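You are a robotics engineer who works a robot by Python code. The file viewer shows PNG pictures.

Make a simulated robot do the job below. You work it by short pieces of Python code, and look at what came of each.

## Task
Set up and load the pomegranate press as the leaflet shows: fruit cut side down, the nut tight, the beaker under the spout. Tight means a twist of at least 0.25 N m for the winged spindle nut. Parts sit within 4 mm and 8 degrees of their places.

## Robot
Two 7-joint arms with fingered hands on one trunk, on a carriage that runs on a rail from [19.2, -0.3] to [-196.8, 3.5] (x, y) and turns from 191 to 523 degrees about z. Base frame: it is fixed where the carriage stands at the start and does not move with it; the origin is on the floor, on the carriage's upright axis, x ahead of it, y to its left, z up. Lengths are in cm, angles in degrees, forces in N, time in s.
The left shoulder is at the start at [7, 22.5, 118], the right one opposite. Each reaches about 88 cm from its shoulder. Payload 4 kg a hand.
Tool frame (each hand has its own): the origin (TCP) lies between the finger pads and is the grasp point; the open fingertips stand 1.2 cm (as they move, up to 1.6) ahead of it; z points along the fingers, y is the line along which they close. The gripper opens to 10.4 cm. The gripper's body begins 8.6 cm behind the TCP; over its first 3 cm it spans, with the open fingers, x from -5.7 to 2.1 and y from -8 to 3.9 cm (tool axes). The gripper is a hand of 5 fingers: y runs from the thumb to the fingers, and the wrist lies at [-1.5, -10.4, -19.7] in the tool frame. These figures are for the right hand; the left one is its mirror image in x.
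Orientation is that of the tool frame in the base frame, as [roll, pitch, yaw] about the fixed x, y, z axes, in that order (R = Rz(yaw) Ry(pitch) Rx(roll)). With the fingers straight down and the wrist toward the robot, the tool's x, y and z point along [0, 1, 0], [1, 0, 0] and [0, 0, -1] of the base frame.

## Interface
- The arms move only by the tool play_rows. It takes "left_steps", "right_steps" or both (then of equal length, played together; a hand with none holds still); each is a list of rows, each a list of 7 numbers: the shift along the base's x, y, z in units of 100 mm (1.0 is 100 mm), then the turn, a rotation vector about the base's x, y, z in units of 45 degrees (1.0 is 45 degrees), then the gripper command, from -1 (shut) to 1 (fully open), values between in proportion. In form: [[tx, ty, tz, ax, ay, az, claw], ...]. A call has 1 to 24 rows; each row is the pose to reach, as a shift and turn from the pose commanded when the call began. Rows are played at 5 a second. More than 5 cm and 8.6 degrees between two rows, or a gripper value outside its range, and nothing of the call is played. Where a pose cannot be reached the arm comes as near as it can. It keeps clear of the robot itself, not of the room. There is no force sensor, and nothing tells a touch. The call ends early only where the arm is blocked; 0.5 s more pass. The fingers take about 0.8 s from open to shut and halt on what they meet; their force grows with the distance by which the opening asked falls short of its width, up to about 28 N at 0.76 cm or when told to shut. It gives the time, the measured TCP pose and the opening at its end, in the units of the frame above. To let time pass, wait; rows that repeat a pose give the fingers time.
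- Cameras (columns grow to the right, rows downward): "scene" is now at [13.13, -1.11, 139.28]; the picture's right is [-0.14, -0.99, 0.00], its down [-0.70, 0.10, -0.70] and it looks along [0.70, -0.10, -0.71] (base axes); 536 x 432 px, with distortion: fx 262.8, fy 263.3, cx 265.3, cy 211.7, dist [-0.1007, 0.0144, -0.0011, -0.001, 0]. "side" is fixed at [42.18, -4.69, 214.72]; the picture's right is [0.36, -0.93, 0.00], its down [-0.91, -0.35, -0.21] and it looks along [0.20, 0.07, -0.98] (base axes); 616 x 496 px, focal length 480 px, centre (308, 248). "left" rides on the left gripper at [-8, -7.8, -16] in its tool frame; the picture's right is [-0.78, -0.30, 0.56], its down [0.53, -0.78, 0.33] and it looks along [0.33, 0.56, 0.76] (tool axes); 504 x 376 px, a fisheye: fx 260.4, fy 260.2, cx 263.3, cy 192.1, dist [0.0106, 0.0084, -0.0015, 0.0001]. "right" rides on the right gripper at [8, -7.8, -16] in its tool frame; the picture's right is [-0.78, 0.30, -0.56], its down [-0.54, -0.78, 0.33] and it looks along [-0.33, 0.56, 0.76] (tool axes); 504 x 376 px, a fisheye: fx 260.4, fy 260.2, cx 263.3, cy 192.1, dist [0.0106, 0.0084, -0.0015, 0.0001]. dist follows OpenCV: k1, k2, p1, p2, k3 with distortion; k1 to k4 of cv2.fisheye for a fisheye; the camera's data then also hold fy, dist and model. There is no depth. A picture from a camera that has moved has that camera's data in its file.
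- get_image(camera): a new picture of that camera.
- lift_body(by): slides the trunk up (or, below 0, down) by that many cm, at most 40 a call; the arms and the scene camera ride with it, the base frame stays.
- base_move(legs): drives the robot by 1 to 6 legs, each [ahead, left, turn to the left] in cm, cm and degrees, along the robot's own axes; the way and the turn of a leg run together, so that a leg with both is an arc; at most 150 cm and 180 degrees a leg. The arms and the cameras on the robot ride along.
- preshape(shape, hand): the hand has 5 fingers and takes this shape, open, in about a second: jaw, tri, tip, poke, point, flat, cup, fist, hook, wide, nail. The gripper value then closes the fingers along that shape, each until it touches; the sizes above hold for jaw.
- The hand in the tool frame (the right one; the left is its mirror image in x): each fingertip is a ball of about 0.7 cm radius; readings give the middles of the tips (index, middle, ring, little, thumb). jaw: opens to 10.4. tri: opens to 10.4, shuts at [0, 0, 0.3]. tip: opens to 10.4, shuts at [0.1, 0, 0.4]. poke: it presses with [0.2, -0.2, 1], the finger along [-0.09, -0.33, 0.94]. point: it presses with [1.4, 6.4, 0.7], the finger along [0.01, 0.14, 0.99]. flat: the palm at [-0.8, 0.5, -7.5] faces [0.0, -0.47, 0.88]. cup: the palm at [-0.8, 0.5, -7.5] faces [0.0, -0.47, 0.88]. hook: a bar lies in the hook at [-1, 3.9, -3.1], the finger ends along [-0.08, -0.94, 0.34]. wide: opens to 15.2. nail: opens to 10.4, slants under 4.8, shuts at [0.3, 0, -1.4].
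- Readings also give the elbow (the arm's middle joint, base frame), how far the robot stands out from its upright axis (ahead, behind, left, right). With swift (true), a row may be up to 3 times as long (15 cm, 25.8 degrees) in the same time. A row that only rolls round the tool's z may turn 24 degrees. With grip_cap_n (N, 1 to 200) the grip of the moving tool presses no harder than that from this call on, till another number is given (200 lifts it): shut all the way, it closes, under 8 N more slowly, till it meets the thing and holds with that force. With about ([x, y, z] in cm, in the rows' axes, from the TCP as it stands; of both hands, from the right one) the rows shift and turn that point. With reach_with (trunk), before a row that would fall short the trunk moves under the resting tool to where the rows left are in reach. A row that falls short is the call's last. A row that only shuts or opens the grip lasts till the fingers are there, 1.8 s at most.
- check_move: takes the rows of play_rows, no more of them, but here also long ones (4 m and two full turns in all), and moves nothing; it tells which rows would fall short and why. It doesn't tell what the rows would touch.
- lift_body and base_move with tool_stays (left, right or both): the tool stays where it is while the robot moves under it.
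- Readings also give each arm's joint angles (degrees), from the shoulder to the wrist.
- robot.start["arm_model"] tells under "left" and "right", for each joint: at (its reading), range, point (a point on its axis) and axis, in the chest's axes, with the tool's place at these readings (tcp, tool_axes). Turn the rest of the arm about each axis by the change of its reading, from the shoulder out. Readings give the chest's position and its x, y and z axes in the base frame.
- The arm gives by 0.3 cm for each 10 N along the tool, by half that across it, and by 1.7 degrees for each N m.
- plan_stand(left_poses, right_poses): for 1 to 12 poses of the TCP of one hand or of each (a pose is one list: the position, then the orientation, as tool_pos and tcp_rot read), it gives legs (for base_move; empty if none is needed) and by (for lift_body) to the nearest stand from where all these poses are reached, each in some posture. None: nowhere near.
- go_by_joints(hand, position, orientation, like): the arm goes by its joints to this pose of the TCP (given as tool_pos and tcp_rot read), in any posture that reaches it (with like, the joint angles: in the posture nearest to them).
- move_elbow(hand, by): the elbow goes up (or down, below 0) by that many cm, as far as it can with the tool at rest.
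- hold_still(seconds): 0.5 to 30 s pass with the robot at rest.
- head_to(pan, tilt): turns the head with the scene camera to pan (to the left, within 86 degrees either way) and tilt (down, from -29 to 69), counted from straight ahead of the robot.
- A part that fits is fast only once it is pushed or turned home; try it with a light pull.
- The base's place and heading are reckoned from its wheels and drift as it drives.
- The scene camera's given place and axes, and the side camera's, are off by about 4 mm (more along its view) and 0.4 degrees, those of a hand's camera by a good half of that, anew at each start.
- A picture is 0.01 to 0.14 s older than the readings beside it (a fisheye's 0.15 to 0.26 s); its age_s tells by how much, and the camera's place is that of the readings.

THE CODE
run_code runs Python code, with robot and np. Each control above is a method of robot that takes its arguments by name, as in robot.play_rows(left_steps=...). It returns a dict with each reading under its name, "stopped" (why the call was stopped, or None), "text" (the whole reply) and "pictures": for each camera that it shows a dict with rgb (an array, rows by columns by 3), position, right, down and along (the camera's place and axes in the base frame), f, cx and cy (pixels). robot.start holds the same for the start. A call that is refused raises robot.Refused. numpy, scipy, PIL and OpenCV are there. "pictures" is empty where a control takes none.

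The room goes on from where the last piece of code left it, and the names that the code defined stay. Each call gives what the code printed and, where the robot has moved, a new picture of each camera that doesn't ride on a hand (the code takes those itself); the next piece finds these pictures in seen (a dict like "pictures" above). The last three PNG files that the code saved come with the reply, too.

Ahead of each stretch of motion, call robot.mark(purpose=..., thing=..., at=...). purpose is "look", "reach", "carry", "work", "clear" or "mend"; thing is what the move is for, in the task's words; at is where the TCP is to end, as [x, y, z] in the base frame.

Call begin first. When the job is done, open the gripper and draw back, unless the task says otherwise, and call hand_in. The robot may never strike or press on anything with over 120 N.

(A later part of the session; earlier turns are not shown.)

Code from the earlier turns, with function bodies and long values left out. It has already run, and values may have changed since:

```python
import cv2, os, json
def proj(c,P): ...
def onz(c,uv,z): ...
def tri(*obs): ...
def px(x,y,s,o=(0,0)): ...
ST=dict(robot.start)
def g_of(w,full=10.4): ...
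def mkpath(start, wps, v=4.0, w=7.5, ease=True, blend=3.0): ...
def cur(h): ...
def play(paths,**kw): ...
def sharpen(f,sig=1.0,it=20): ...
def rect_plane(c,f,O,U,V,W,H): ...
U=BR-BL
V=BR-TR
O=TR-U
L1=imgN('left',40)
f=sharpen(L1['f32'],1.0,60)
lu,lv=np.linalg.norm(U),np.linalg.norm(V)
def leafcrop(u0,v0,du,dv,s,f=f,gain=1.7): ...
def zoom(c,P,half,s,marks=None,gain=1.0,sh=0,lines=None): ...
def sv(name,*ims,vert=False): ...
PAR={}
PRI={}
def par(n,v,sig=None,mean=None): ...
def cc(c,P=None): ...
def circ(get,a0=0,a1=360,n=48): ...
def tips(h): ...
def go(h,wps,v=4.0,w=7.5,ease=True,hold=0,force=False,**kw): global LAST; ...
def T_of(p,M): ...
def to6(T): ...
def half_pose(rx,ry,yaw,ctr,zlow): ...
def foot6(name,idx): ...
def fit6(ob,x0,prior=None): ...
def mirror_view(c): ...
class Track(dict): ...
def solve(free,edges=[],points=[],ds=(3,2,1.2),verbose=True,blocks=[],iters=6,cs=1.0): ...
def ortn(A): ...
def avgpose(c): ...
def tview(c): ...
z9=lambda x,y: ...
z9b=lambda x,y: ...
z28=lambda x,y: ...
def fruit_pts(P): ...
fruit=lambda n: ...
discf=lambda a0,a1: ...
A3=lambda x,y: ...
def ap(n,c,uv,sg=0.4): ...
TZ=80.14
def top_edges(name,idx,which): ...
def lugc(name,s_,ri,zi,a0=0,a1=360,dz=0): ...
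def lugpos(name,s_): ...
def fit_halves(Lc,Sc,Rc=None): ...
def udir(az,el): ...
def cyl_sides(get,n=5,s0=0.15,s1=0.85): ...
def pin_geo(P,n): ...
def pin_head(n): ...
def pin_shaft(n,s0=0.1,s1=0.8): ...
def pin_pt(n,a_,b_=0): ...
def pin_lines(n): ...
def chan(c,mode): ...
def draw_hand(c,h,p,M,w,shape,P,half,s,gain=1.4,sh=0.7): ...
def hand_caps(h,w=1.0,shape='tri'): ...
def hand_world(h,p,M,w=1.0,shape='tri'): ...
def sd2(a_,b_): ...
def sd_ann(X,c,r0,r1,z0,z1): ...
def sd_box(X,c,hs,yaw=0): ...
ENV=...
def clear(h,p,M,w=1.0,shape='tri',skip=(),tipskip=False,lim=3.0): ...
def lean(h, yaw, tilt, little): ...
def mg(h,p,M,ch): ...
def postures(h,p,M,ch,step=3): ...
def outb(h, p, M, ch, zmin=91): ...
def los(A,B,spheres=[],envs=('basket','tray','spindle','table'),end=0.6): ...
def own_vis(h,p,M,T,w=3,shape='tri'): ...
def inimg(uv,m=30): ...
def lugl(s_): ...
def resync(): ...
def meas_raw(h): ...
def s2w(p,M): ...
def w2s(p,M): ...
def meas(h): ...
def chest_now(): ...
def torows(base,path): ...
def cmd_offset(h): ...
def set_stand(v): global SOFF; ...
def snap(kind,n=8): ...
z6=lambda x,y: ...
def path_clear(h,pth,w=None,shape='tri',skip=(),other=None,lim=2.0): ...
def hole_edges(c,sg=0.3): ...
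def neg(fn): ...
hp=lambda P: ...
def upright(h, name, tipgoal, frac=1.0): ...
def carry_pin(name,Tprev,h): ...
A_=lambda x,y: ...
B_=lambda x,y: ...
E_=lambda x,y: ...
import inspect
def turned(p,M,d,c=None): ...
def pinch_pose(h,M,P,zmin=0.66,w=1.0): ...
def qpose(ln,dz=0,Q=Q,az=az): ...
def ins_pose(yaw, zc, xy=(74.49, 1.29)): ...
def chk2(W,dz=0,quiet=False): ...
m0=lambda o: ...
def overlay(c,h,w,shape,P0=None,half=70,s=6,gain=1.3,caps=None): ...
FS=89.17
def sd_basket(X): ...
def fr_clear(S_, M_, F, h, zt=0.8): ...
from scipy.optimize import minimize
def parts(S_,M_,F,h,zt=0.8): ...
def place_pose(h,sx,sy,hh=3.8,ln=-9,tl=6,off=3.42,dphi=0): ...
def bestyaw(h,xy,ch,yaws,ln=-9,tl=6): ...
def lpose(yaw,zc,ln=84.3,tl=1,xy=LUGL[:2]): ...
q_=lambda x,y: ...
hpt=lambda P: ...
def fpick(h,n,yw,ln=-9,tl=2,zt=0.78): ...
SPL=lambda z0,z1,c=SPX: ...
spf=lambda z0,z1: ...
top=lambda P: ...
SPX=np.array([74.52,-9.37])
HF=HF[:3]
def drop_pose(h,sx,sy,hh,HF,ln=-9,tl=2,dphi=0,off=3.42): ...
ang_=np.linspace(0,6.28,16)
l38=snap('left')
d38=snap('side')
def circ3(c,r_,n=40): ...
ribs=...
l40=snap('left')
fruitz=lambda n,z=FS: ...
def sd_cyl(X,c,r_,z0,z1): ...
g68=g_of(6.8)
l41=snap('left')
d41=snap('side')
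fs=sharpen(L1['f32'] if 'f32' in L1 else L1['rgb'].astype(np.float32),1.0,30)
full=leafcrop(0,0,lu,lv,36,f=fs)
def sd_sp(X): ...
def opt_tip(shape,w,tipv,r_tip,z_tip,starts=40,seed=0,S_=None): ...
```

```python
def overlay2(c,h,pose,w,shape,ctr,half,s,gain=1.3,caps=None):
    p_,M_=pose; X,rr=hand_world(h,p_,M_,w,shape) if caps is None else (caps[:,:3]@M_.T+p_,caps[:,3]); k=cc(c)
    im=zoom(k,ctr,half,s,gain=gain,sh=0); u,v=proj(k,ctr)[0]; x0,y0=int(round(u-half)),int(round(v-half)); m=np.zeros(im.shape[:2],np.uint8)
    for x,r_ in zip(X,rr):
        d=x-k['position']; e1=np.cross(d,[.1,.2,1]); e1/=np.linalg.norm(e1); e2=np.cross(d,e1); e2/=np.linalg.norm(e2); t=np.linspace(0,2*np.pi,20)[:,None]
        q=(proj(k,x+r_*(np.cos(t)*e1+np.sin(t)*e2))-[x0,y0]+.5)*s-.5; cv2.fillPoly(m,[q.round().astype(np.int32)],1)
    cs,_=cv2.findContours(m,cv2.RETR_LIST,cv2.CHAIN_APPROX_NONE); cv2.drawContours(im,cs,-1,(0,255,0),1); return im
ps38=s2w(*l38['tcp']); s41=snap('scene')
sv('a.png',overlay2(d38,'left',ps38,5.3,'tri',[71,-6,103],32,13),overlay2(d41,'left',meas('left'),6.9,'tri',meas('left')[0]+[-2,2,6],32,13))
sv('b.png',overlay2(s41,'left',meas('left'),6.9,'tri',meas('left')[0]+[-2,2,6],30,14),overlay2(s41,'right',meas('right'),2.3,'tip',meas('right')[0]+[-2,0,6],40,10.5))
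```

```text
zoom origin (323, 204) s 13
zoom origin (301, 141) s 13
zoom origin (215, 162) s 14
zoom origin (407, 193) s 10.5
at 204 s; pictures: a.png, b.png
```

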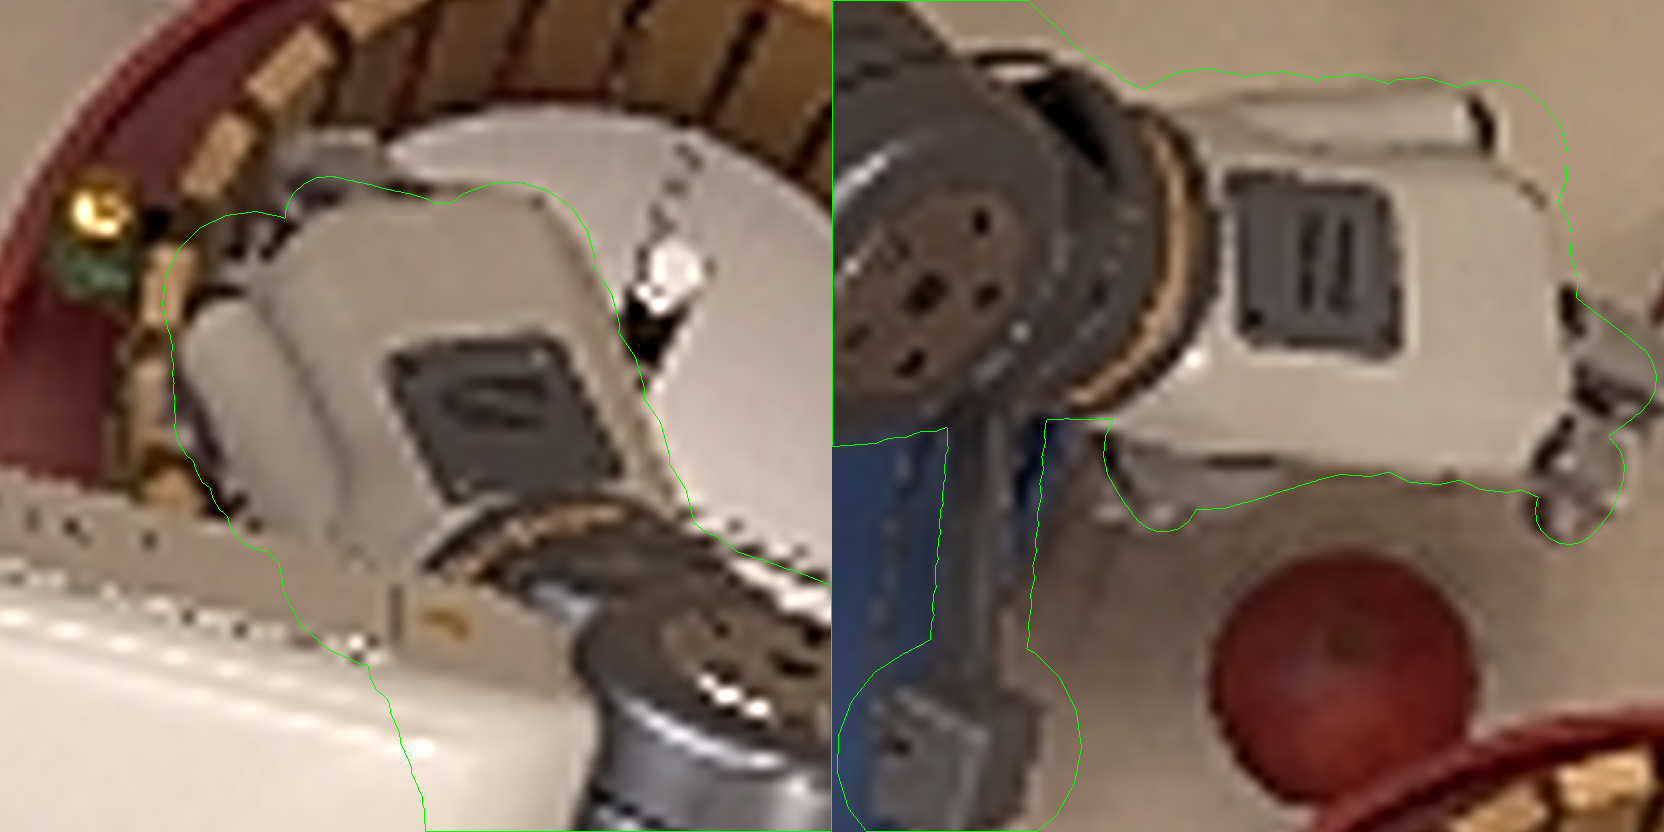

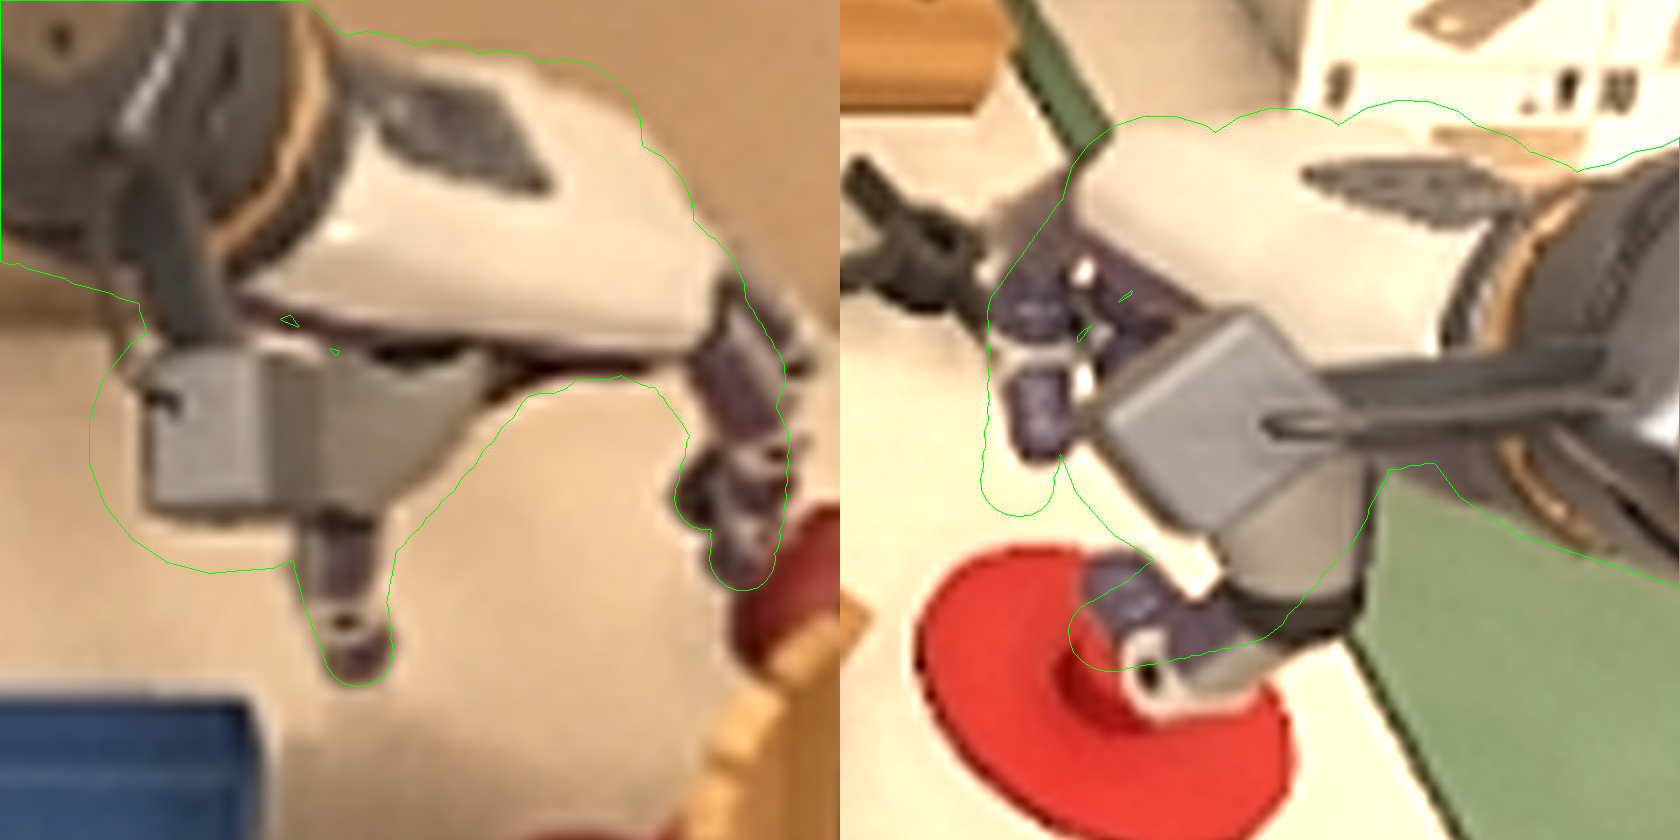

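```python
par('fB',PAR['fB'],[1,1]); solve(['fB'],[(l41,fruit('fB'),'red')])
pB,MB=fpick('left','fB',-66,-7); pB=pB+MB@np.array([0,0.1,0])+[0,0,-0.06]; print(pB)
print(path_clear('left',[(pB+[0,0,z_],MB,0) for z_ in np.arange(0,12,1.0)],6.8,'tri',skip=('table','fB'),lim=3))
go('left',[(pB+[0.2,0.15,4.0],MB,g68,2.0),(pB+[0,0,1.0],MB,g68,1.5),(pB,MB,g68,0.7)],hold=1)
l42=snap('left'); print(tips('left')[[0,1,4]])
sv('a.png',zoom(cc(l42),[*PAR['fB'],81],80,5,gain=1.6,marks=tips('left')[[0,1,4]],lines=[circ3([*PAR['fB'],TZ],2.87)]))
```

```text
fB [87.66  2.01] +- [0.02 0.02]
edges Le153:24/0.43
[87.67  1.92 81.21]
{'tray': (1.01, 0), 'lugs': (1.85, 0), 'pins': (2.05, 0), 'blue': (2.54, 0)}
left pos [87.72  1.97 81.45] rpy [177.8, -7.1, 24.3] w 6.94 | err [0.05 0.05 0.24] 0.2 deg q [64.9, -3.8, -78.0, 26.8, 97.0, -43.2, -61.0] elb [53.58, 22.52, 110.39]
[[88.63 -2.05 81.1 ]
 [90.34 -1.39 81.34]
 [86.22  5.84 81.08]]
zoom origin (194, 161) s 5
at 206 s; pictures: scene, side, a.png
```

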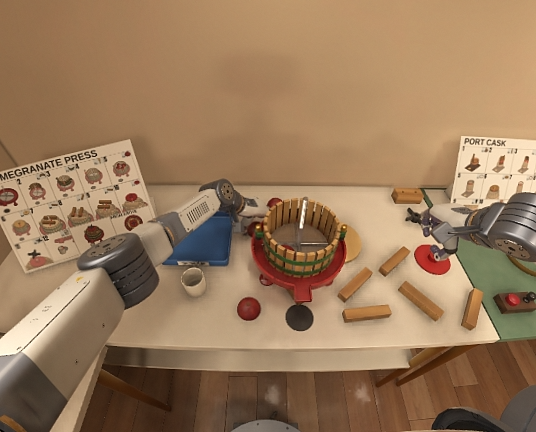

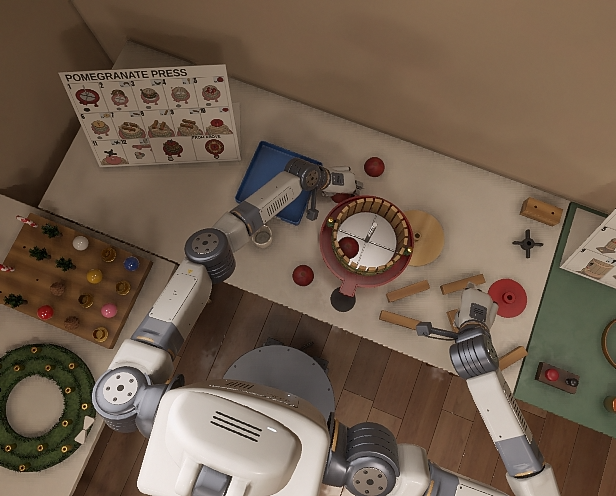

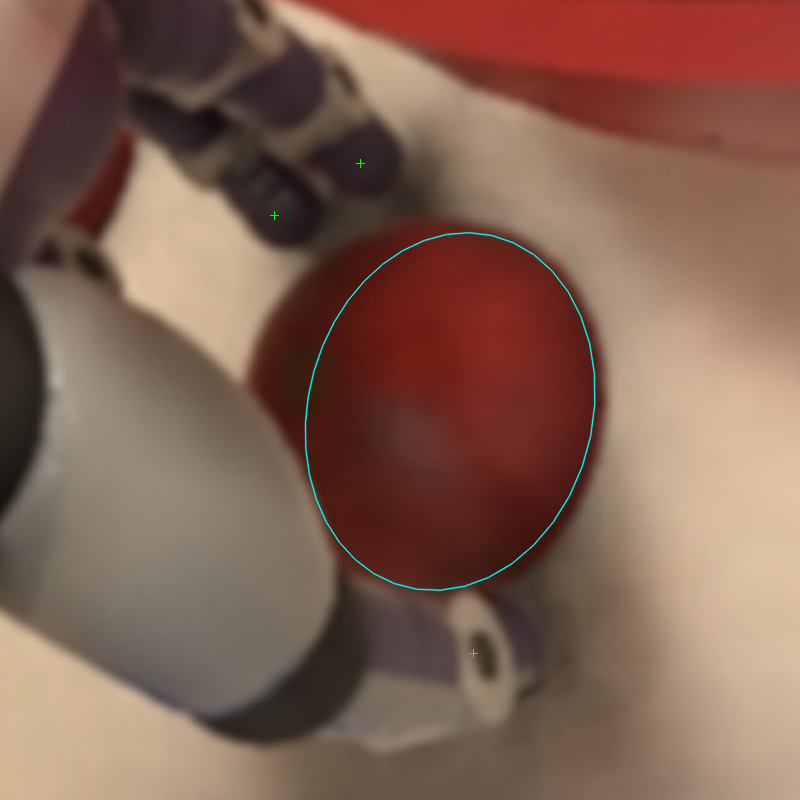

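```python
p0,M0,_=cur('left'); p1=p0+[-0.05,-0.08,-0.12]
play({'left':[(p1,M0,g68),(p1,M0,-1),(p1,M0,-1)]},grip_cap_n=4); print(np.array(ST['left_fingertips'])[[0,1,4]],tips('left')[[0,1,4]])
l43=snap('left'); Tg=T_of(*meas('left'))
robot.mark(purpose='carry',thing='fruit half',at=drop_pose('left',1,1,3.9,HF)[0].round(1).tolist())
play({'left':[(p1+[0.05*z_,0.04*z_,z_],M0,-1) for z_ in (0.6,1.4,2.5,3.3,3.3)]}); print(np.array(ST['left_fingertips'])[[0,1,4]])
l44=snap('left')
sv('a.png',zoom(cc(l43),(271,242),75,5,gain=1.6),zoom(cc(l44),(271,242),75,5,gain=1.6))
```

```text
left pos [87.72  1.96 81.4 ] rpy [178.1, -7.1, 24.4] w 5.23 | err [0.1  0.12 0.31] 0.2 deg q [65.0, -4.1, -78.0, 26.2, 97.0, -43.3, -61.1] elb [53.76, 22.38, 110.6]
[[-0.87  2.84  0.34]
 [ 0.86  2.92  0.4 ]
 [ 0.   -3.99  0.38]] [[88.14 -0.98 81.05]
 [89.74 -0.34 81.21]
 [86.13  5.6  80.89]]
left pos [87.81  1.94 84.41] rpy [177.9, -7.1, 24.6] w 5.17 | err [ 0.03 -0.03  0.02] 0.4 deg q [67.1, -0.1, -79.2, 35.0, 94.2, -44.4, -53.5] elb [54.11, 25.03, 111.48]
[[-0.87  2.84  0.34]
 [ 0.86  2.92  0.4 ]
 [ 0.01 -3.9   0.27]]
zoom origin (196, 167) s 5
zoom origin (196, 167) s 5
at 209 s; pictures: scene, side, a.png
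```

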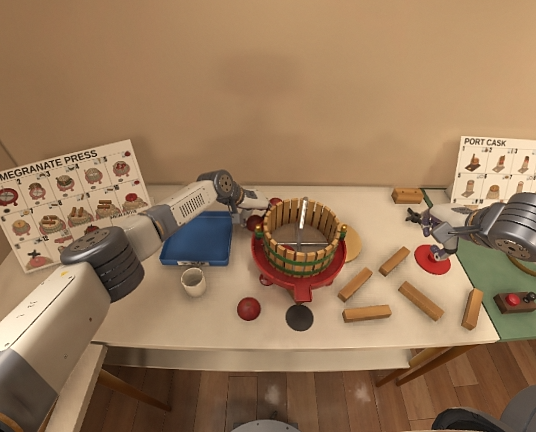

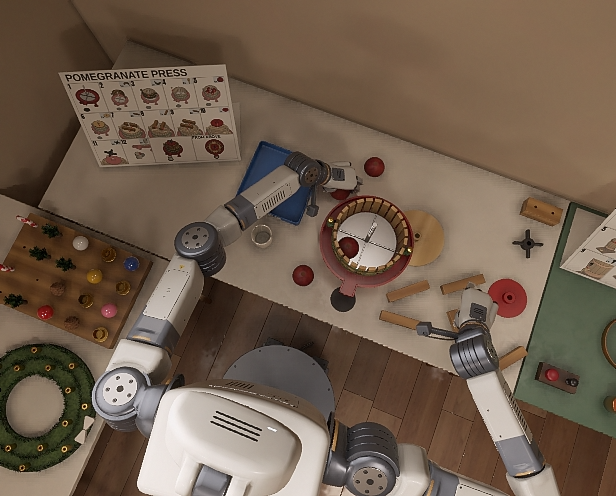

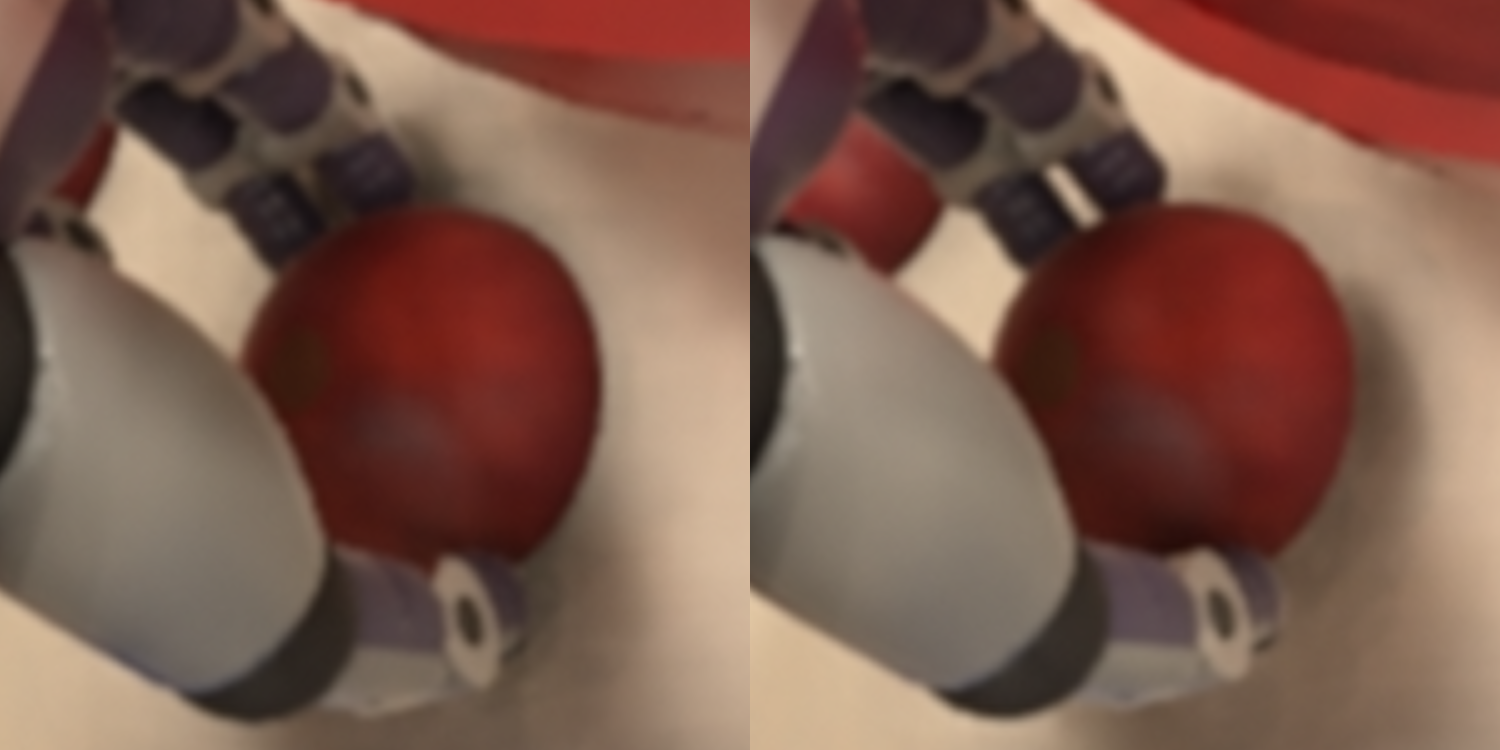

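```python
solve(['fB'],[(l43,fruit('fB'),'red')])
HF2=(np.linalg.inv(Tg)@np.array([*PAR['fB'],TZ+0.15,1]))[:3]; print('fruit base in tool',HF2)
def caps2(h,wf,wt,shape='tri'):
    # fingers' and thumb's openings apart; corrected from the overlays
    A=lambda *v:np.array(v,float); C=[]
    def chain(P_,R_):
        for i in range(len(P_)-1): C.append((A(*P_[i]),A(*P_[i+1]),R_[i],R_[i+1]))
    s=np.clip(wf/9.65,-0.15,1.1); yi=0.7+wf/2; sq=np.sqrt(max(s+0.13,0)); xi=0.85 if shape=='tri' else 0.35 if shape=='tip' else 0.6
    chain([(0.9,2.6,-7.4),(0.54+xi*0.4,2.4+1.9*sq,-2.9-0.5*s),(xi,0.62*yi+1.4+0.35*s,-0.95-0.15*s),(xi,yi,0.4)],[1.1,0.85,0.78,0.66])
    def ext(x,dy=0,dz=0): chain([(x,3.0+dy,-7.2+dz),(x,3.5+dy+2.2*sq,-2.9+dz-0.5*s),(x,0.62*yi+1.85+0.35*s,-0.95+dz),(x,yi,0.38+dz)],[1.1,0.85,0.78,0.66])
    def curl(x0,x1,dy=0,dz=0): chain([(x0,2.8+dy,-7.4+dz),((x0+x1)/2,1.6+dy,-3.4+dz),(x1,-0.7,-3.7+dz),(x1,-0.7,-5.8+dz)],[1.1,0.85,0.78,0.7])
    if shape in('tri','jaw'): ext(-0.95)
    else: curl(-1.0,-1.0,0.3,0.5)
    if shape=='jaw': ext(-2.75,-0.3,-0.35); ext(-4.3,-1.6,-1.6)
    else: curl(-2.8,-2.5); curl(-4.5,-3.8,-1.3,-1.0)
    s=np.clip(wt/9.65,-0.15,1.1); yt=-0.78-wt/2
    chain([(0.2,-1.6,-8.4),(0.1,-2.5-1.1*s,-6.2),(0.05,-2.9-2.0*s,-3.9),(0,0.62*yt-1.2-0.8*s,-1.4-0.3*s),(0,yt,0.25)],[1.7,1.7,1.15,0.85,0.7])
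    chain([(0.1,-3.3,-11.2),(0.65,2.3,-8.0)],[1.9,1.5]); chain([(-1.7,-3.3,-11.2),(-1.7,2.3,-8.0)],[1.9,1.6]); chain([(-3.5,-3.3,-11.2),(-4.2,0.9,-8.7)],[1.8,1.35])
    chain([(-1.5,-5.3,-12.9),(-1.5,-8,-16.5),(-1.5,-10.4,-19.7)],[3.0,3.7,4.8])
    chain([(2,-7.5,-15.8),(8.3,-8.4,-16.9)],[0.9,0.9]); chain([(8.3,-8.4,-16.9),(8.6,-8.8,-17.4)],[1.8,1.8])
    S_=[]
    for a_,b_,r0,r1 in C:
        n=max(2,int(np.linalg.norm(b_-a_)/0.5)+1) if r0<1.6 else 7
        for t in np.linspace(0,1,n): S_.append([*(a_+(b_-a_)*t),r0+(r1-r0)*t])
    S_=np.array(S_)
    if h=='left': S_[:,0]*=-1
    return S_
def clr2(S_,p_,M_,names=('basket','spindle','pins'),where=False):
    X=S_[:,:3]@M_.T+p_; o={}
    for n in names:
        d_=ENV[n](X)-S_[:,3]; i=d_.argmin(); o[n]=(round(float(d_[i]),2),S_[i,:3].round(1).tolist()) if where else round(float(d_[i]),2)
    return o
print('last placing',clr2(caps2('left',6.1,6.1),*s2w(*l40['tcp']),where=True))
ENV.pop('fB',None)
for dp in (-25,-15,-5,5):
    print(dp,[(ln,hh,clr2(caps2('left',6.2,6.6),*drop_pose('left',1,1,hh,HF2,ln,2,dp,3.27),names=('basket','spindle'))) for ln,hh in ((-8,3),(-8,3.8),(-10,3),(-10,3.8))])
```

```text
fB [87.36  2.28] +- [0.02 0.02]
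edges Le157:16/0.44
fruit base in tool [-0.33 -0.48  1.06]
last placing {'basket': (0.49, [4.2, 0.3, -4.4]), 'spindle': (0.66, [-0.6, 1.4, -8.5]), 'pins': (2.64, [1.0, 5.2, -2.6])}
-25 [(-8, 3, {'basket': -0.35, 'spindle': 0.58}), (-8, 3.8, {'basket': 0.22, 'spindle': 0.58}), (-10, 3, {'basket': -0.11, 'spindle': 0.25}), (-10, 3.8, {'basket': 0.42, 'spindle': 0.25})]
-15 [(-8, 3, {'basket': -0.51, 'spindle': 0.83}), (-8, 3.8, {'basket': 0.16, 'spindle': 0.83}), (-10, 3, {'basket': -0.27, 'spindle': 0.49}), (-10, 3.8, {'basket': 0.35, 'spindle': 0.49})]
-5 [(-8, 3, {'basket': -0.61, 'spindle': 0.91}), (-8, 3.8, {'basket': 0.09, 'spindle': 0.91}), (-10, 3, {'basket': -0.36, 'spindle': 0.56}), (-10, 3.8, {'basket': 0.2, 'spindle': 0.56})]
5 [(-8, 3, {'basket': -0.64, 'spindle': 0.86}), (-8, 3.8, {'basket': -0.51, 'spindle': 0.86}), (-10, 3, {'basket': -0.41, 'spindle': 0.49}), (-10, 3.8, {'basket': -0.41, 'spindle': 0.49})]
at 209 s; pictures: none, as the robot has not moved
```

```python
pF,MF=drop_pose('left',1,1,4.0,HF2,-10,2,-17,3.27); p0,M0,_=cur('left')
WL=[(p0+[0.2,0.2,9],M0,-1),(p0+[-1.5,-1,18.5],lean('left',-64,2,-9),-1),(pF+[0.5,0.4,8.0],MF,-1,3.0),(pF+[0,0,5.0],MF,-1,1.8),(pF,MF,-1,1.1)]
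pl_=mkpath(cur('left'),WL,4.0); S_=caps2('left',4.4,6.3)
print(len(pl_),{n:min(clr2(S_,p_,M_,[n])[n] for p_,M_,_ in pl_) for n in ('basket','spindle','pins','tray')})
fb=np.array([p_+M_@HF2 for p_,M_,_ in pl_]); rim=(fb[:,None]+2.87*np.stack([np.cos(ang_),np.sin(ang_),0*ang_],1)).reshape(-1,3); print({n:round(float(f_(rim).min()),1) for n,f_ in ENV.items() if f_(rim).min()<3})
go('left',WL,4.0,hold=1)
pm,Mm=meas('left'); fb=pm+Mm@HF2; print('fruit base',fb,fb[:2]-SPX,np.array(ST['left_fingertips'])[[0,1,4]])
l45=snap('left')
sv('a.png',zoom(cc(l45),(290,215),110,4,gain=1.5,lines=ribs+[circ3(fb,2.87),np.array([[*SPX,FS],[*SPX,106.3]])]),zoom(cc(l45),(271,242),75,5,gain=1.6))
```

```text
16 {'basket': 0.55, 'spindle': 0.45, 'pins': 2.51, 'tray': 1.97}
{'basket': 1.0, 'hoop': 1.0, 'tray': 2.1, 'spindle': 1.3}
left pos [78.25 -6.5  94.34] rpy [177.9, -9.7, 28.6] w 5.15 | err [ 0.13 -0.08  0.05] 0.4 deg q [79.6, 8.5, -93.7, 78.0, 68.5, -44.2, 4.2] elb [55.27, 30.02, 118.3]
fruit base [77.91 -6.18 93.22] [3.39 3.19] [[-0.75  2.86  0.35]
 [ 0.86  2.92  0.4 ]
 [ 0.09 -3.92  0.39]]
zoom origin (180, 105) s 4
zoom origin (196, 167) s 5
at 213 s; pictures: scene, side, a.png
```

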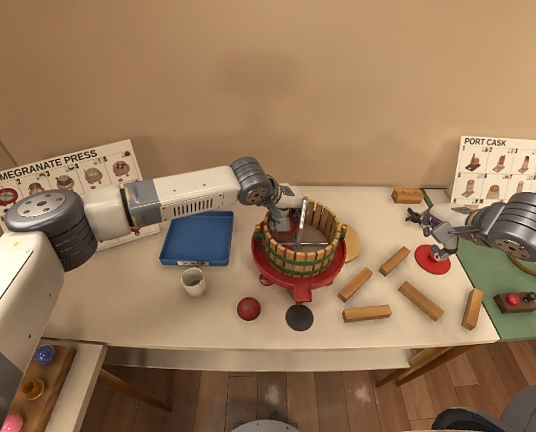

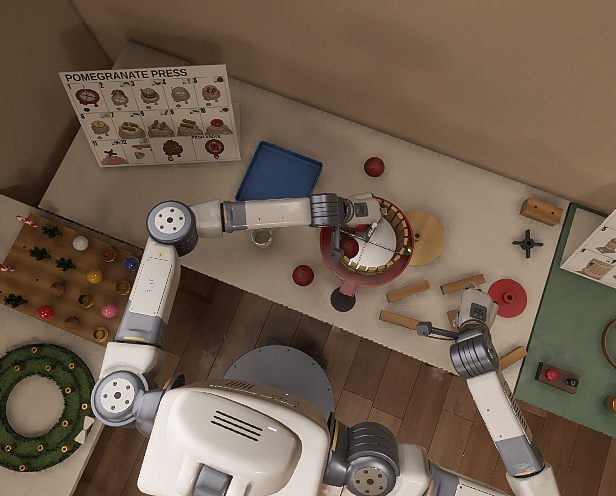

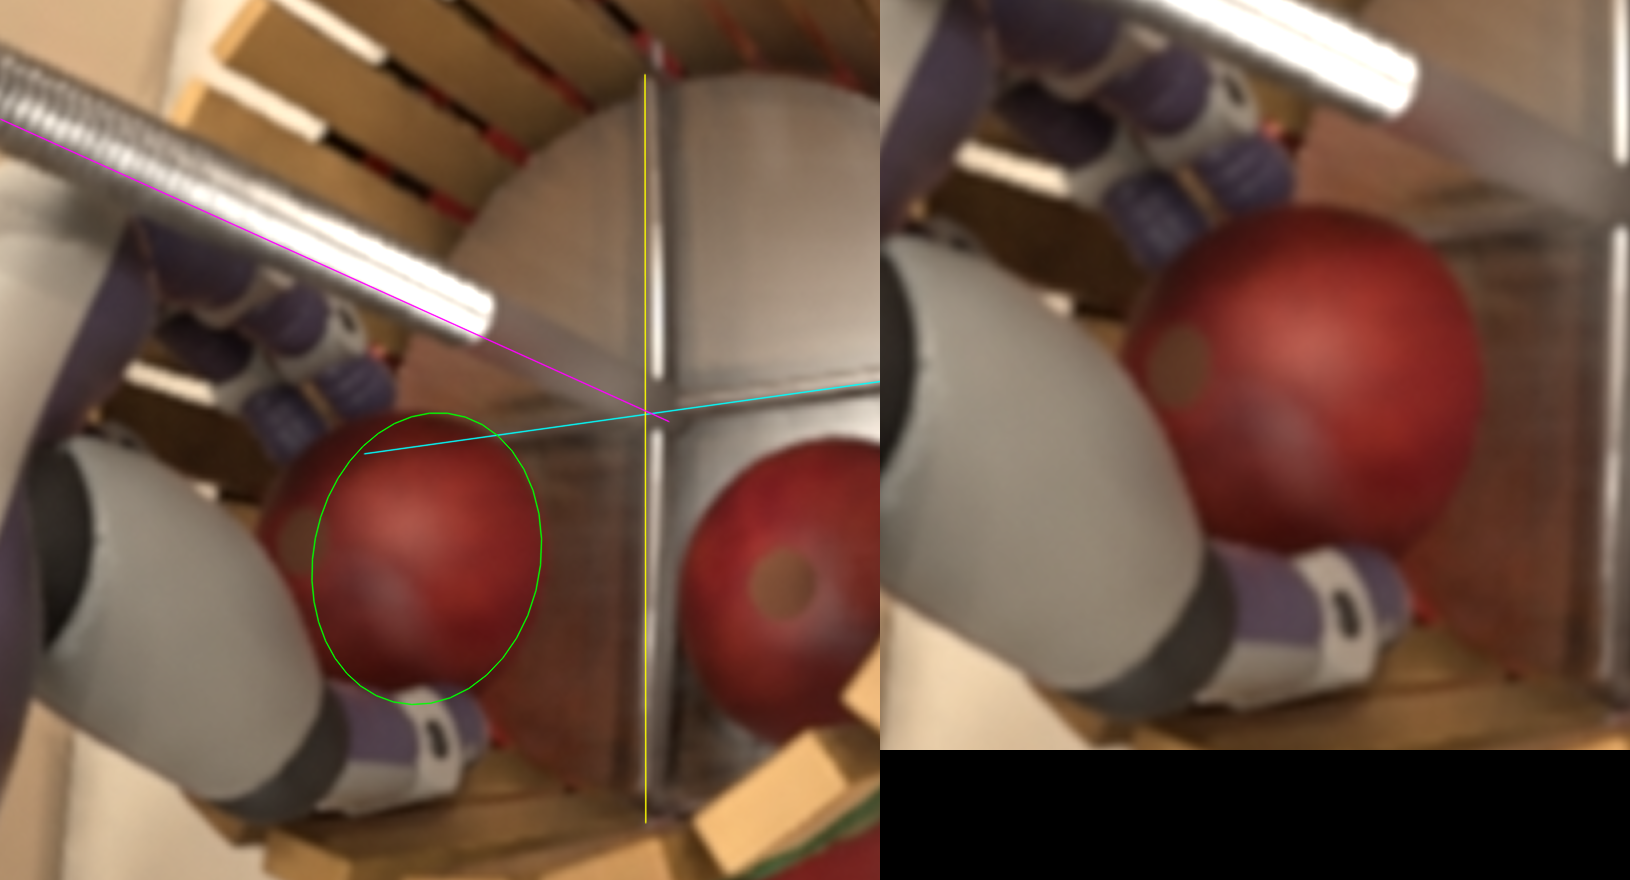

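```python
p0,M0,_=cur('left'); p1=p0+[-0.33,0.03,-0.15]; g66=g_of(6.6)
robot.mark(purpose='clear',thing='fruit half',at=(p1+[0,0,9]).round(1).tolist())
play({'left':[(p1,M0,-1),(p1,M0,-1),(p1,M0,g66),(p1,M0,g66)]})
l46=snap('left'); print(l46['tips'][[0,1,4]])
par('qFL',[*(SPX+[3.42,3.42])],[1,1])
sv('a.png',zoom(cc(l46),(330,230),110,4.5,gain=1.5,lines=ribs+[circ3([*PAR['qFL'],FS],2.87),circ3([*PAR['qNL'],FS],2.87)]))
```

```text
left pos [77.77 -6.34 94.26] rpy [177.9, -9.7, 28.6] w 6.67 | err [-0.02  0.05  0.12] 0.4 deg q [79.4, 8.9, -93.9, 79.1, 67.7, -44.2, 5.1] elb [55.2, 30.24, 118.18]
[[-0.88  4.01  0.42]
 [ 0.82  4.01  0.3 ]
 [ 0.07 -4.11  0.29]]
zoom origin (220, 120) s 4.5
at 215 s; pictures: scene, side, a.png
```

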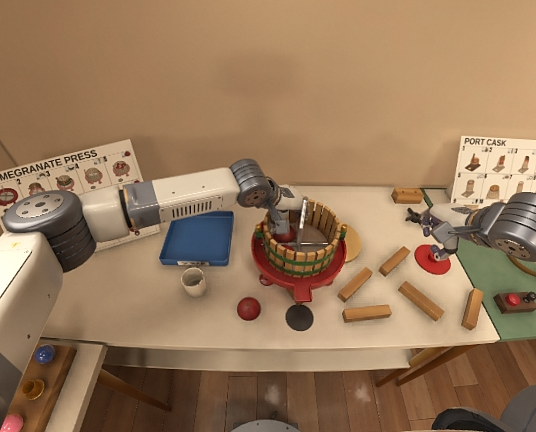

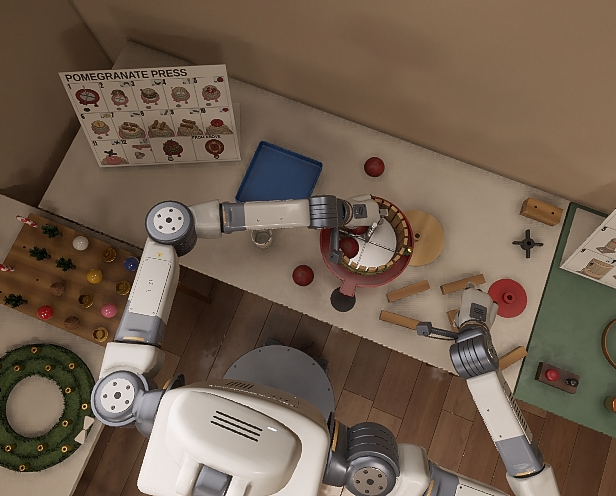

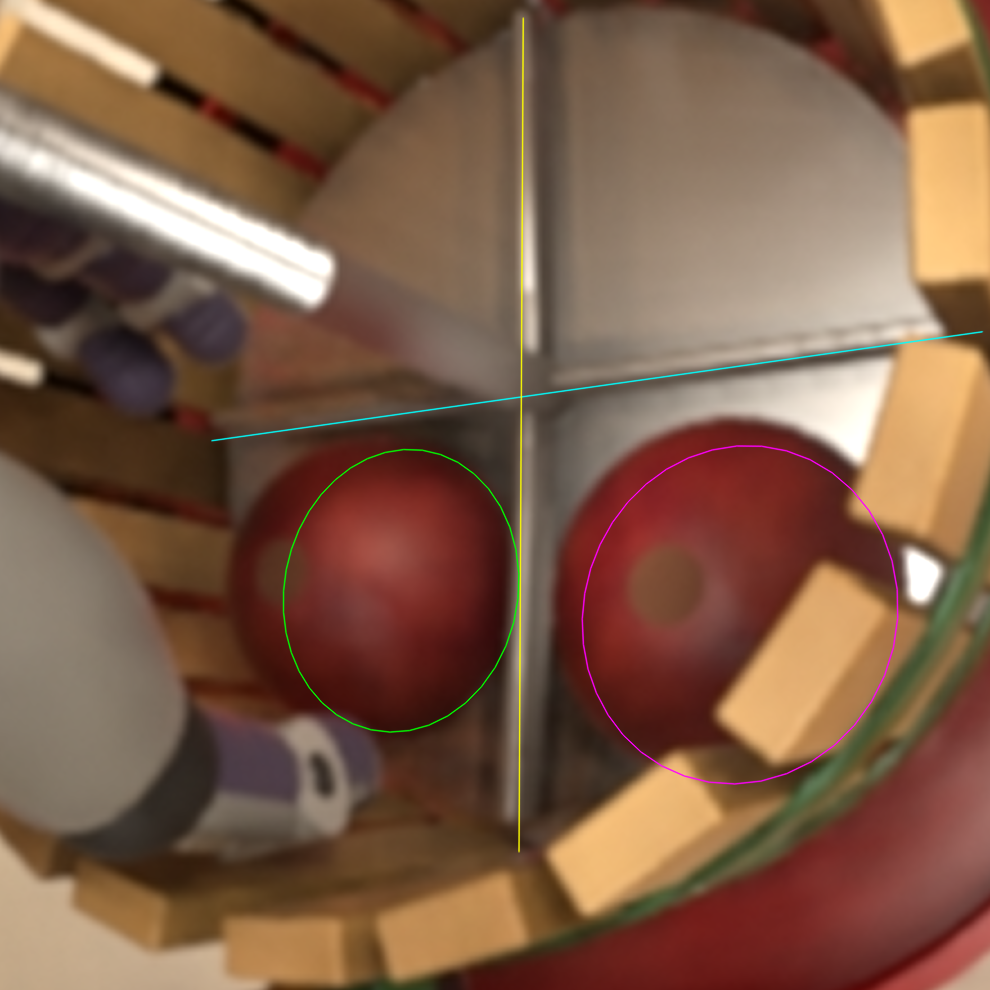

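```python
PAR['sp']=np.array([*SPX,0.5,106.33])
steel=lambda a0,a1,n=14:circ(lambda P:(*SPX,FS,8.3),a0,a1,n)
def loosen(v,t=0.4,r_=0.15): PRI['v_'+v['name']]=(np.zeros(6),np.array([t]*3+[r_]*3))
def half_hull(n,v,keep):
    fn=fruitz(n)
    def g(P,k):
        X,Xo,Xt=fn(P,k); return X[keep],Xo[keep],Xt[keep]
    return g
def visible(n,v,hand=None,w=6.6,others=()):
    k=cc(v); X=fruitz(n)(PAR,k)[0]; sph=[hand] if hand is not None else []
    sph+=[(np.array([[*PAR[o_],FS+0.25]]),np.array([2.85])) for o_ in others]
    return [i for i,x in enumerate(X) if los(k['position'],x,sph,envs=('basket','spindle'),end=0.8)>0.25 and inimg(proj(k,x)[0],5) or (v['kind'] in('side','scene') and los(k['position'],x,sph,envs=('basket','spindle'),end=0.8)>0.25)]
loosen(l46); S_=caps2('left',6.6,6.6)[:-20]; pm,Mm=meas('left'); HW=(S_[:,:3]@Mm.T+pm,S_[:,3])
par('qNL',PAR['qNL'],[1,1])
E=[(l46,spf(97,102),'rgb'),(l46,steel(-150,-100),'rgb'),(l46,steel(-80,-20),'rgb')]
solve(['v_'+l46['name']],E,[(l46,lambda P:np.array([*SPX,FS+0.5]),px(529,381,4.5,(220,120)),1.0)],ds=(6,3,1.5)); print(PAR['v_'+l46['name']])
E+=[(l46,half_hull(n,l46,visible(n,l46,HW)),'red') for n in('qNL','qFL')]
solve(['v_'+l46['name'],'qNL','qFL'],E,[(l46,lambda P:np.array([*SPX,FS+0.5]),px(529,381,4.5,(220,120)),1.0)],ds=(5,3,1.5)); print(PAR['qNL']-SPX,PAR['qFL']-SPX)
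k=cc(l46); sv('a.png',zoom(k,(330,230),110,4.5,gain=1.5,lines=ribs+[fruitz(n)(PAR,k)[0] for n in('qNL','qFL')]+[circ3([*SPX,FS],8.3),np.array([[*SPX,FS],[*SPX,106.3]])]))
```

```text
edges Le160:17/0.28 Le160:14/0.14 Le160:13/0.30
points Le160:2.5
[-0.03  0.11 -0.24  0.05  0.1  -0.08]
qNL [70.95 -5.47] +- [0.04 0.04]
qFL [78.13 -6.  ] +- [0.04 0.04]
edges Le160:18/0.28 Le160:14/0.10 Le160:12/0.29 Le160:11/0.32 Le160:13/0.44
points Le160:2.5
[-3.57  3.9 ] [3.61 3.37]
zoom origin (220, 120) s 4.5
at 215 s; pictures: a.png
```

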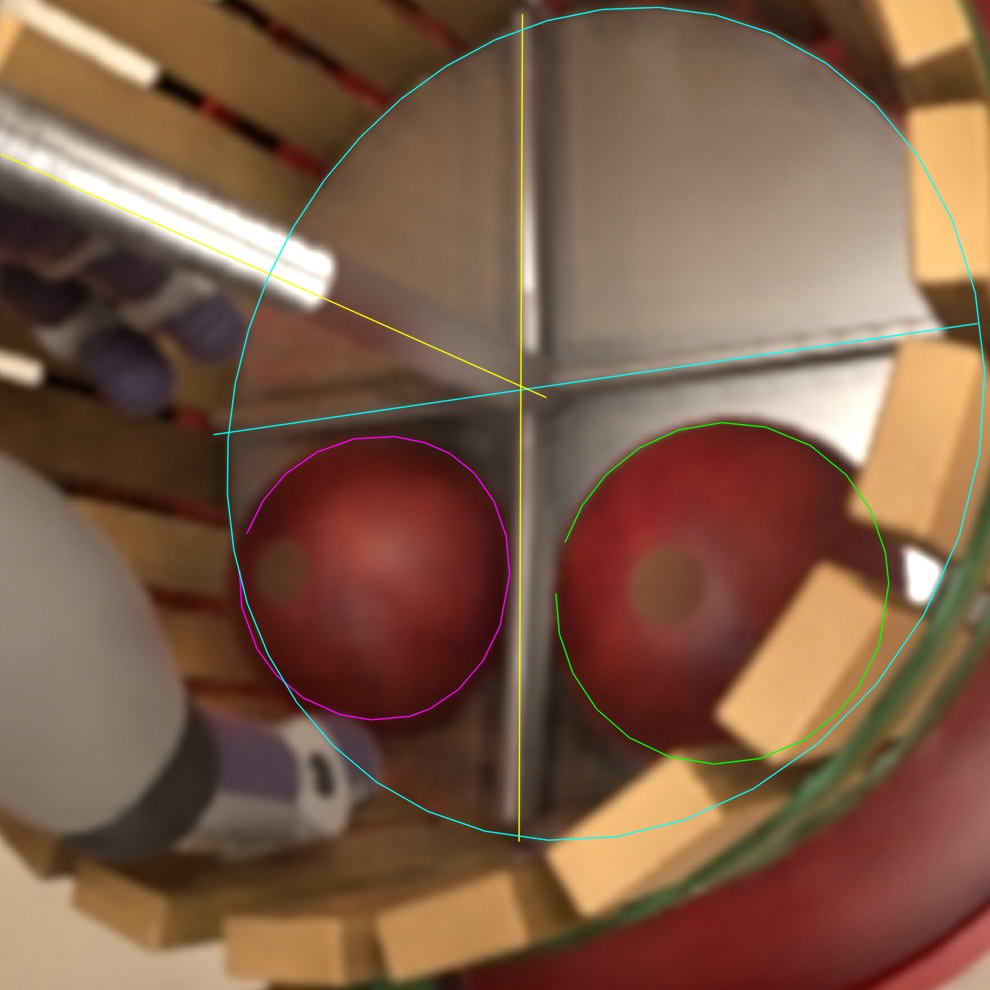

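```python
PAR['v_'+l46['name']]=np.zeros(6); k=cc(l46); o=(220,120); q_=lambda x,y:px(x,y,4.5,o)
for nm,uv,z_ in [('cross',(531,380),FS+.5),('xrib near',(890,332),FS+.5),('xrib far',(300,410),FS+.5),('yrib right',(526,40),FS+.5),('yrib left',(515,800),FS+.5),('NL crown',(667,585),FS+3.0),('FL crown',(283,572),FS+3.0)]: print(nm,(onz(k,q_(*uv),z_)[:2]-SPX).round(2))
print('NL crown tri',tri((cc(l46),q_(667,585)),(cc(d41),px(1100-907,423,9,(327,199))),(cc(l40),px(372,520,4.5,(200,130)))))
d46=snap('side'); sv('a.png',zoom(cc(d46),[*SPX,91],32,14,gain=1.3,lines=ribs),zoom(cc(d41),[*SPX,91],32,14,gain=1.3,lines=ribs,marks=[[*(SPX+[-3.45,3.45]),FS+3]]))
```

```text
cross [ 0.07 -0.37]
xrib near [-6.76 -0.23]
xrib far [ 5.7  -0.43]
yrib right [-0.05 -7.71]
yrib left [0.14 7.37]
NL crown [-3.62  3.83]
FL crown [3.8  3.39]
NL crown tri (array([70.84, -5.41, 92.41]), array([1.79, 0.46, 1.25]))
zoom origin (335, 207) s 14
zoom origin (335, 207) s 14
at 215 s; pictures: a.png
```

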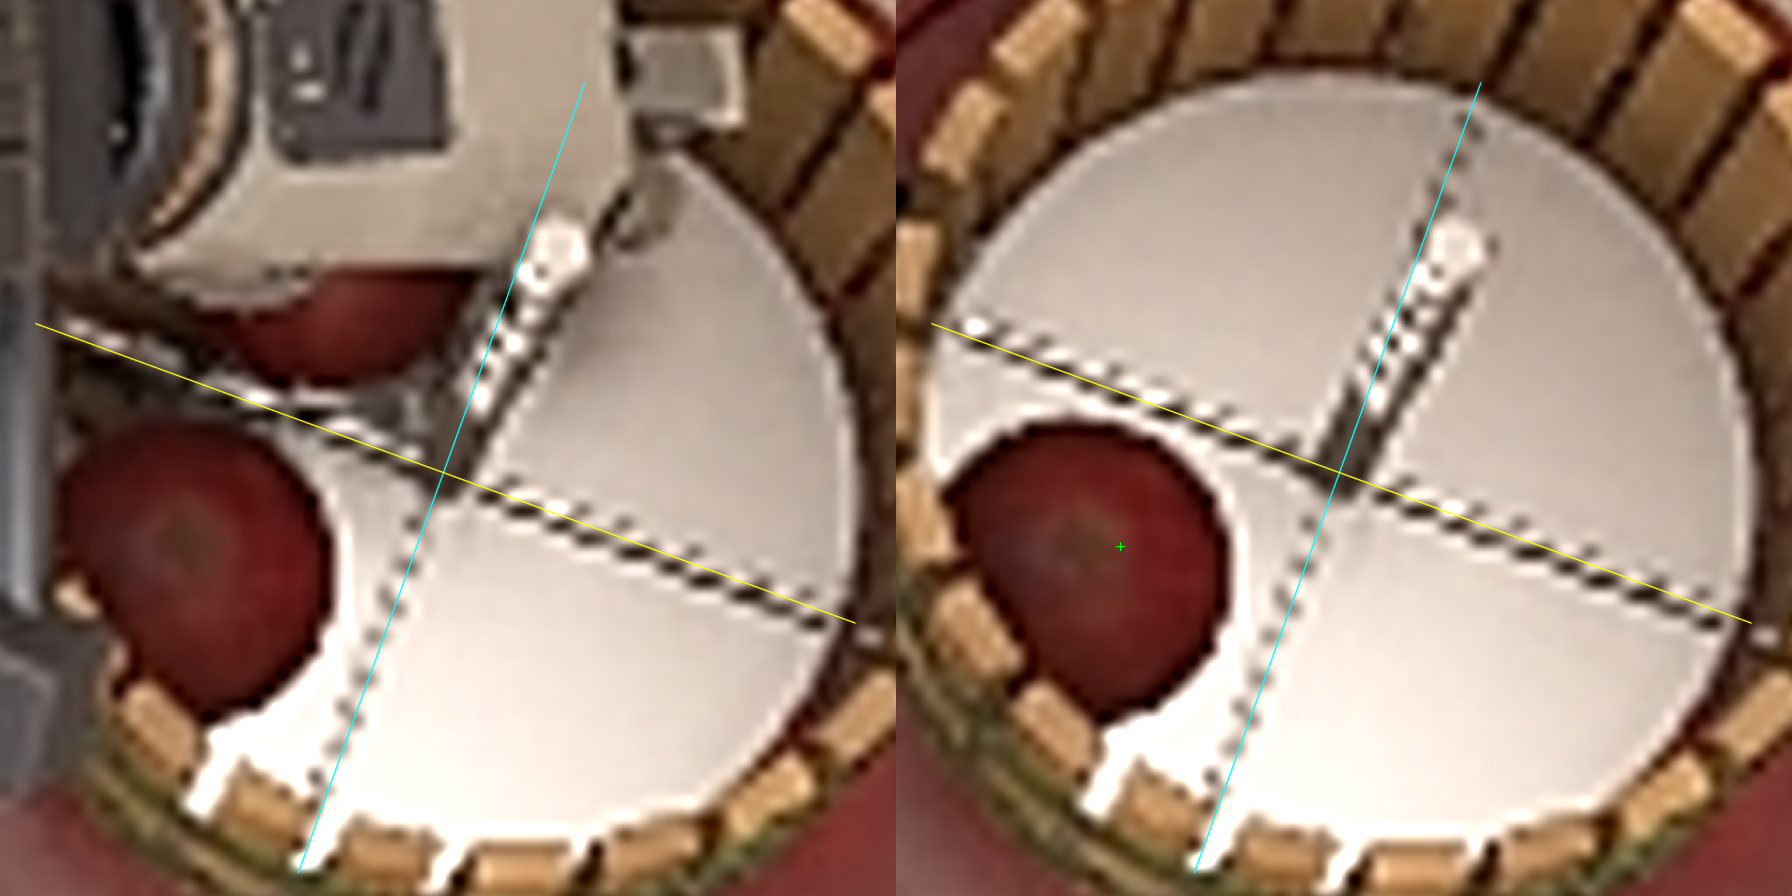

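```python
FR={'NL':SPX+[-3.62,4.15],'FL':SPX+[3.62,3.65]}
def dome(X,c): return np.linalg.norm(X-[*c,FS+0.24],axis=1)-2.87
def nudge_eval(h,S_,tipv,M_,pts,target,where=False):
    worst=(9,None)
    near=np.linalg.norm(S_[:,None,:3]-np.atleast_2d(tipv)[None],axis=2).min(1)<0.9; tv=np.atleast_2d(tipv).mean(0)
    for q in pts:
        X=(S_[:,:3]-tv)@M_.T+q; D={n:ENV[n](X)-S_[:,3] for n in('basket','spindle','pins','lugs','hoop')}
        for n in('basket','hoop'): D[n]=np.where(near,D[n]+0.4,D[n])
        for n,c in FR.items():
            if n==target: D[n]=np.where(near,9,dome(X,c)-S_[:,3]+(0.45 if q is pts[0] else 9))
            else: D[n]=dome(X,c)-S_[:,3]
        for n,d_ in D.items():
            if d_.min()<worst[0]: worst=(float(d_.min()),n,S_[d_.argmin(),:3].round(1).tolist())
    return worst if where else worst[0]
def nudge_search(h,target,n_az,dist,yaws,eps=48,ws=(5,6.6,8)):
    n_=np.array([np.cos(np.radians(n_az)),np.sin(np.radians(n_az)),0]); c=np.array([*FR[target],FS+0.24]); s=-1 if h=='left' else 1
    q0=c+3.45*(np.cos(np.radians(eps))*n_+[0,0,np.sin(np.radians(eps))]); pts=[q0+0.3*n_,q0-dist*n_,q0+0.3*n_+[0,0,3]]; res=[]
    for w_ in ws:
        S_=caps2(h,w_,w_); yi=0.7+w_/2
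        for nm,tv in [('index',np.array([0.85*s,yi,0.45])),('middle',np.array([-0.95*s,yi,0.45])),('thumb',np.array([0,-yi-.08,0.35]))]:
            for yw in yaws:
                f_=lambda x:-min(nudge_eval(h,S_,tv,lean(h,yw,x[0],x[1]),pts,target),0.9)+0.002*np.abs(x).sum()
                b_=min([minimize(f_,x0,method='Nelder-Mead',options=dict(xatol=.5,fatol=.01,maxfev=70,initial_simplex=np.array(x0)+np.vstack([np.zeros(2),np.diag([8,8])]))) for x0 in([[-30,-15],[-15,0]] if nm!='thumb' else [[25,-15]])],key=lambda r_:r_.fun)
                M_=lean(h,yw,*b_.x); e_=nudge_eval(h,S_,tv,M_,pts,target,True)
                if e_[0]>0.25: res.append((round(e_[0],2),nm,w_,yw,*b_.x.round().tolist(),m0(outb(h,q0-M_@tv,M_,chest_now())),e_[1:]))
    res.sort(key=lambda r_:-r_[0]); return q0,res
q0,res=nudge_search('left','NL',100,0.7,range(-120,61,20)); print(q0)
for r_ in res[:25]: print(r_)
```

```text
[70.5  -2.95 91.97]
(0.46, 'index', 8, -60, -44.0, -29.0, 18, ('spindle', [4.5, 1.5, -8.4]))
(0.45, 'index', 6.6, -60, -42.0, -34.0, 18, ('hoop', [-0.8, 4.0, 0.4]))
(0.45, 'index', 8, -80, -42.0, -21.0, 22, ('hoop', [-0.8, 4.7, 0.4]))
(0.43, 'index', 6.6, -80, -41.0, -23.0, 23, ('basket', [2.5, -0.7, -3.7]))
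(0.33, 'index', 8, -100, -37.0, -9.0, 24, ('hoop', [-0.8, 4.6, -1.1]))
(0.32, 'index', 6.6, -100, -35.0, -11.0, 25, ('spindle', [4.5, 1.5, -8.4]))
at 215 s; pictures: none, as the robot has not moved
```

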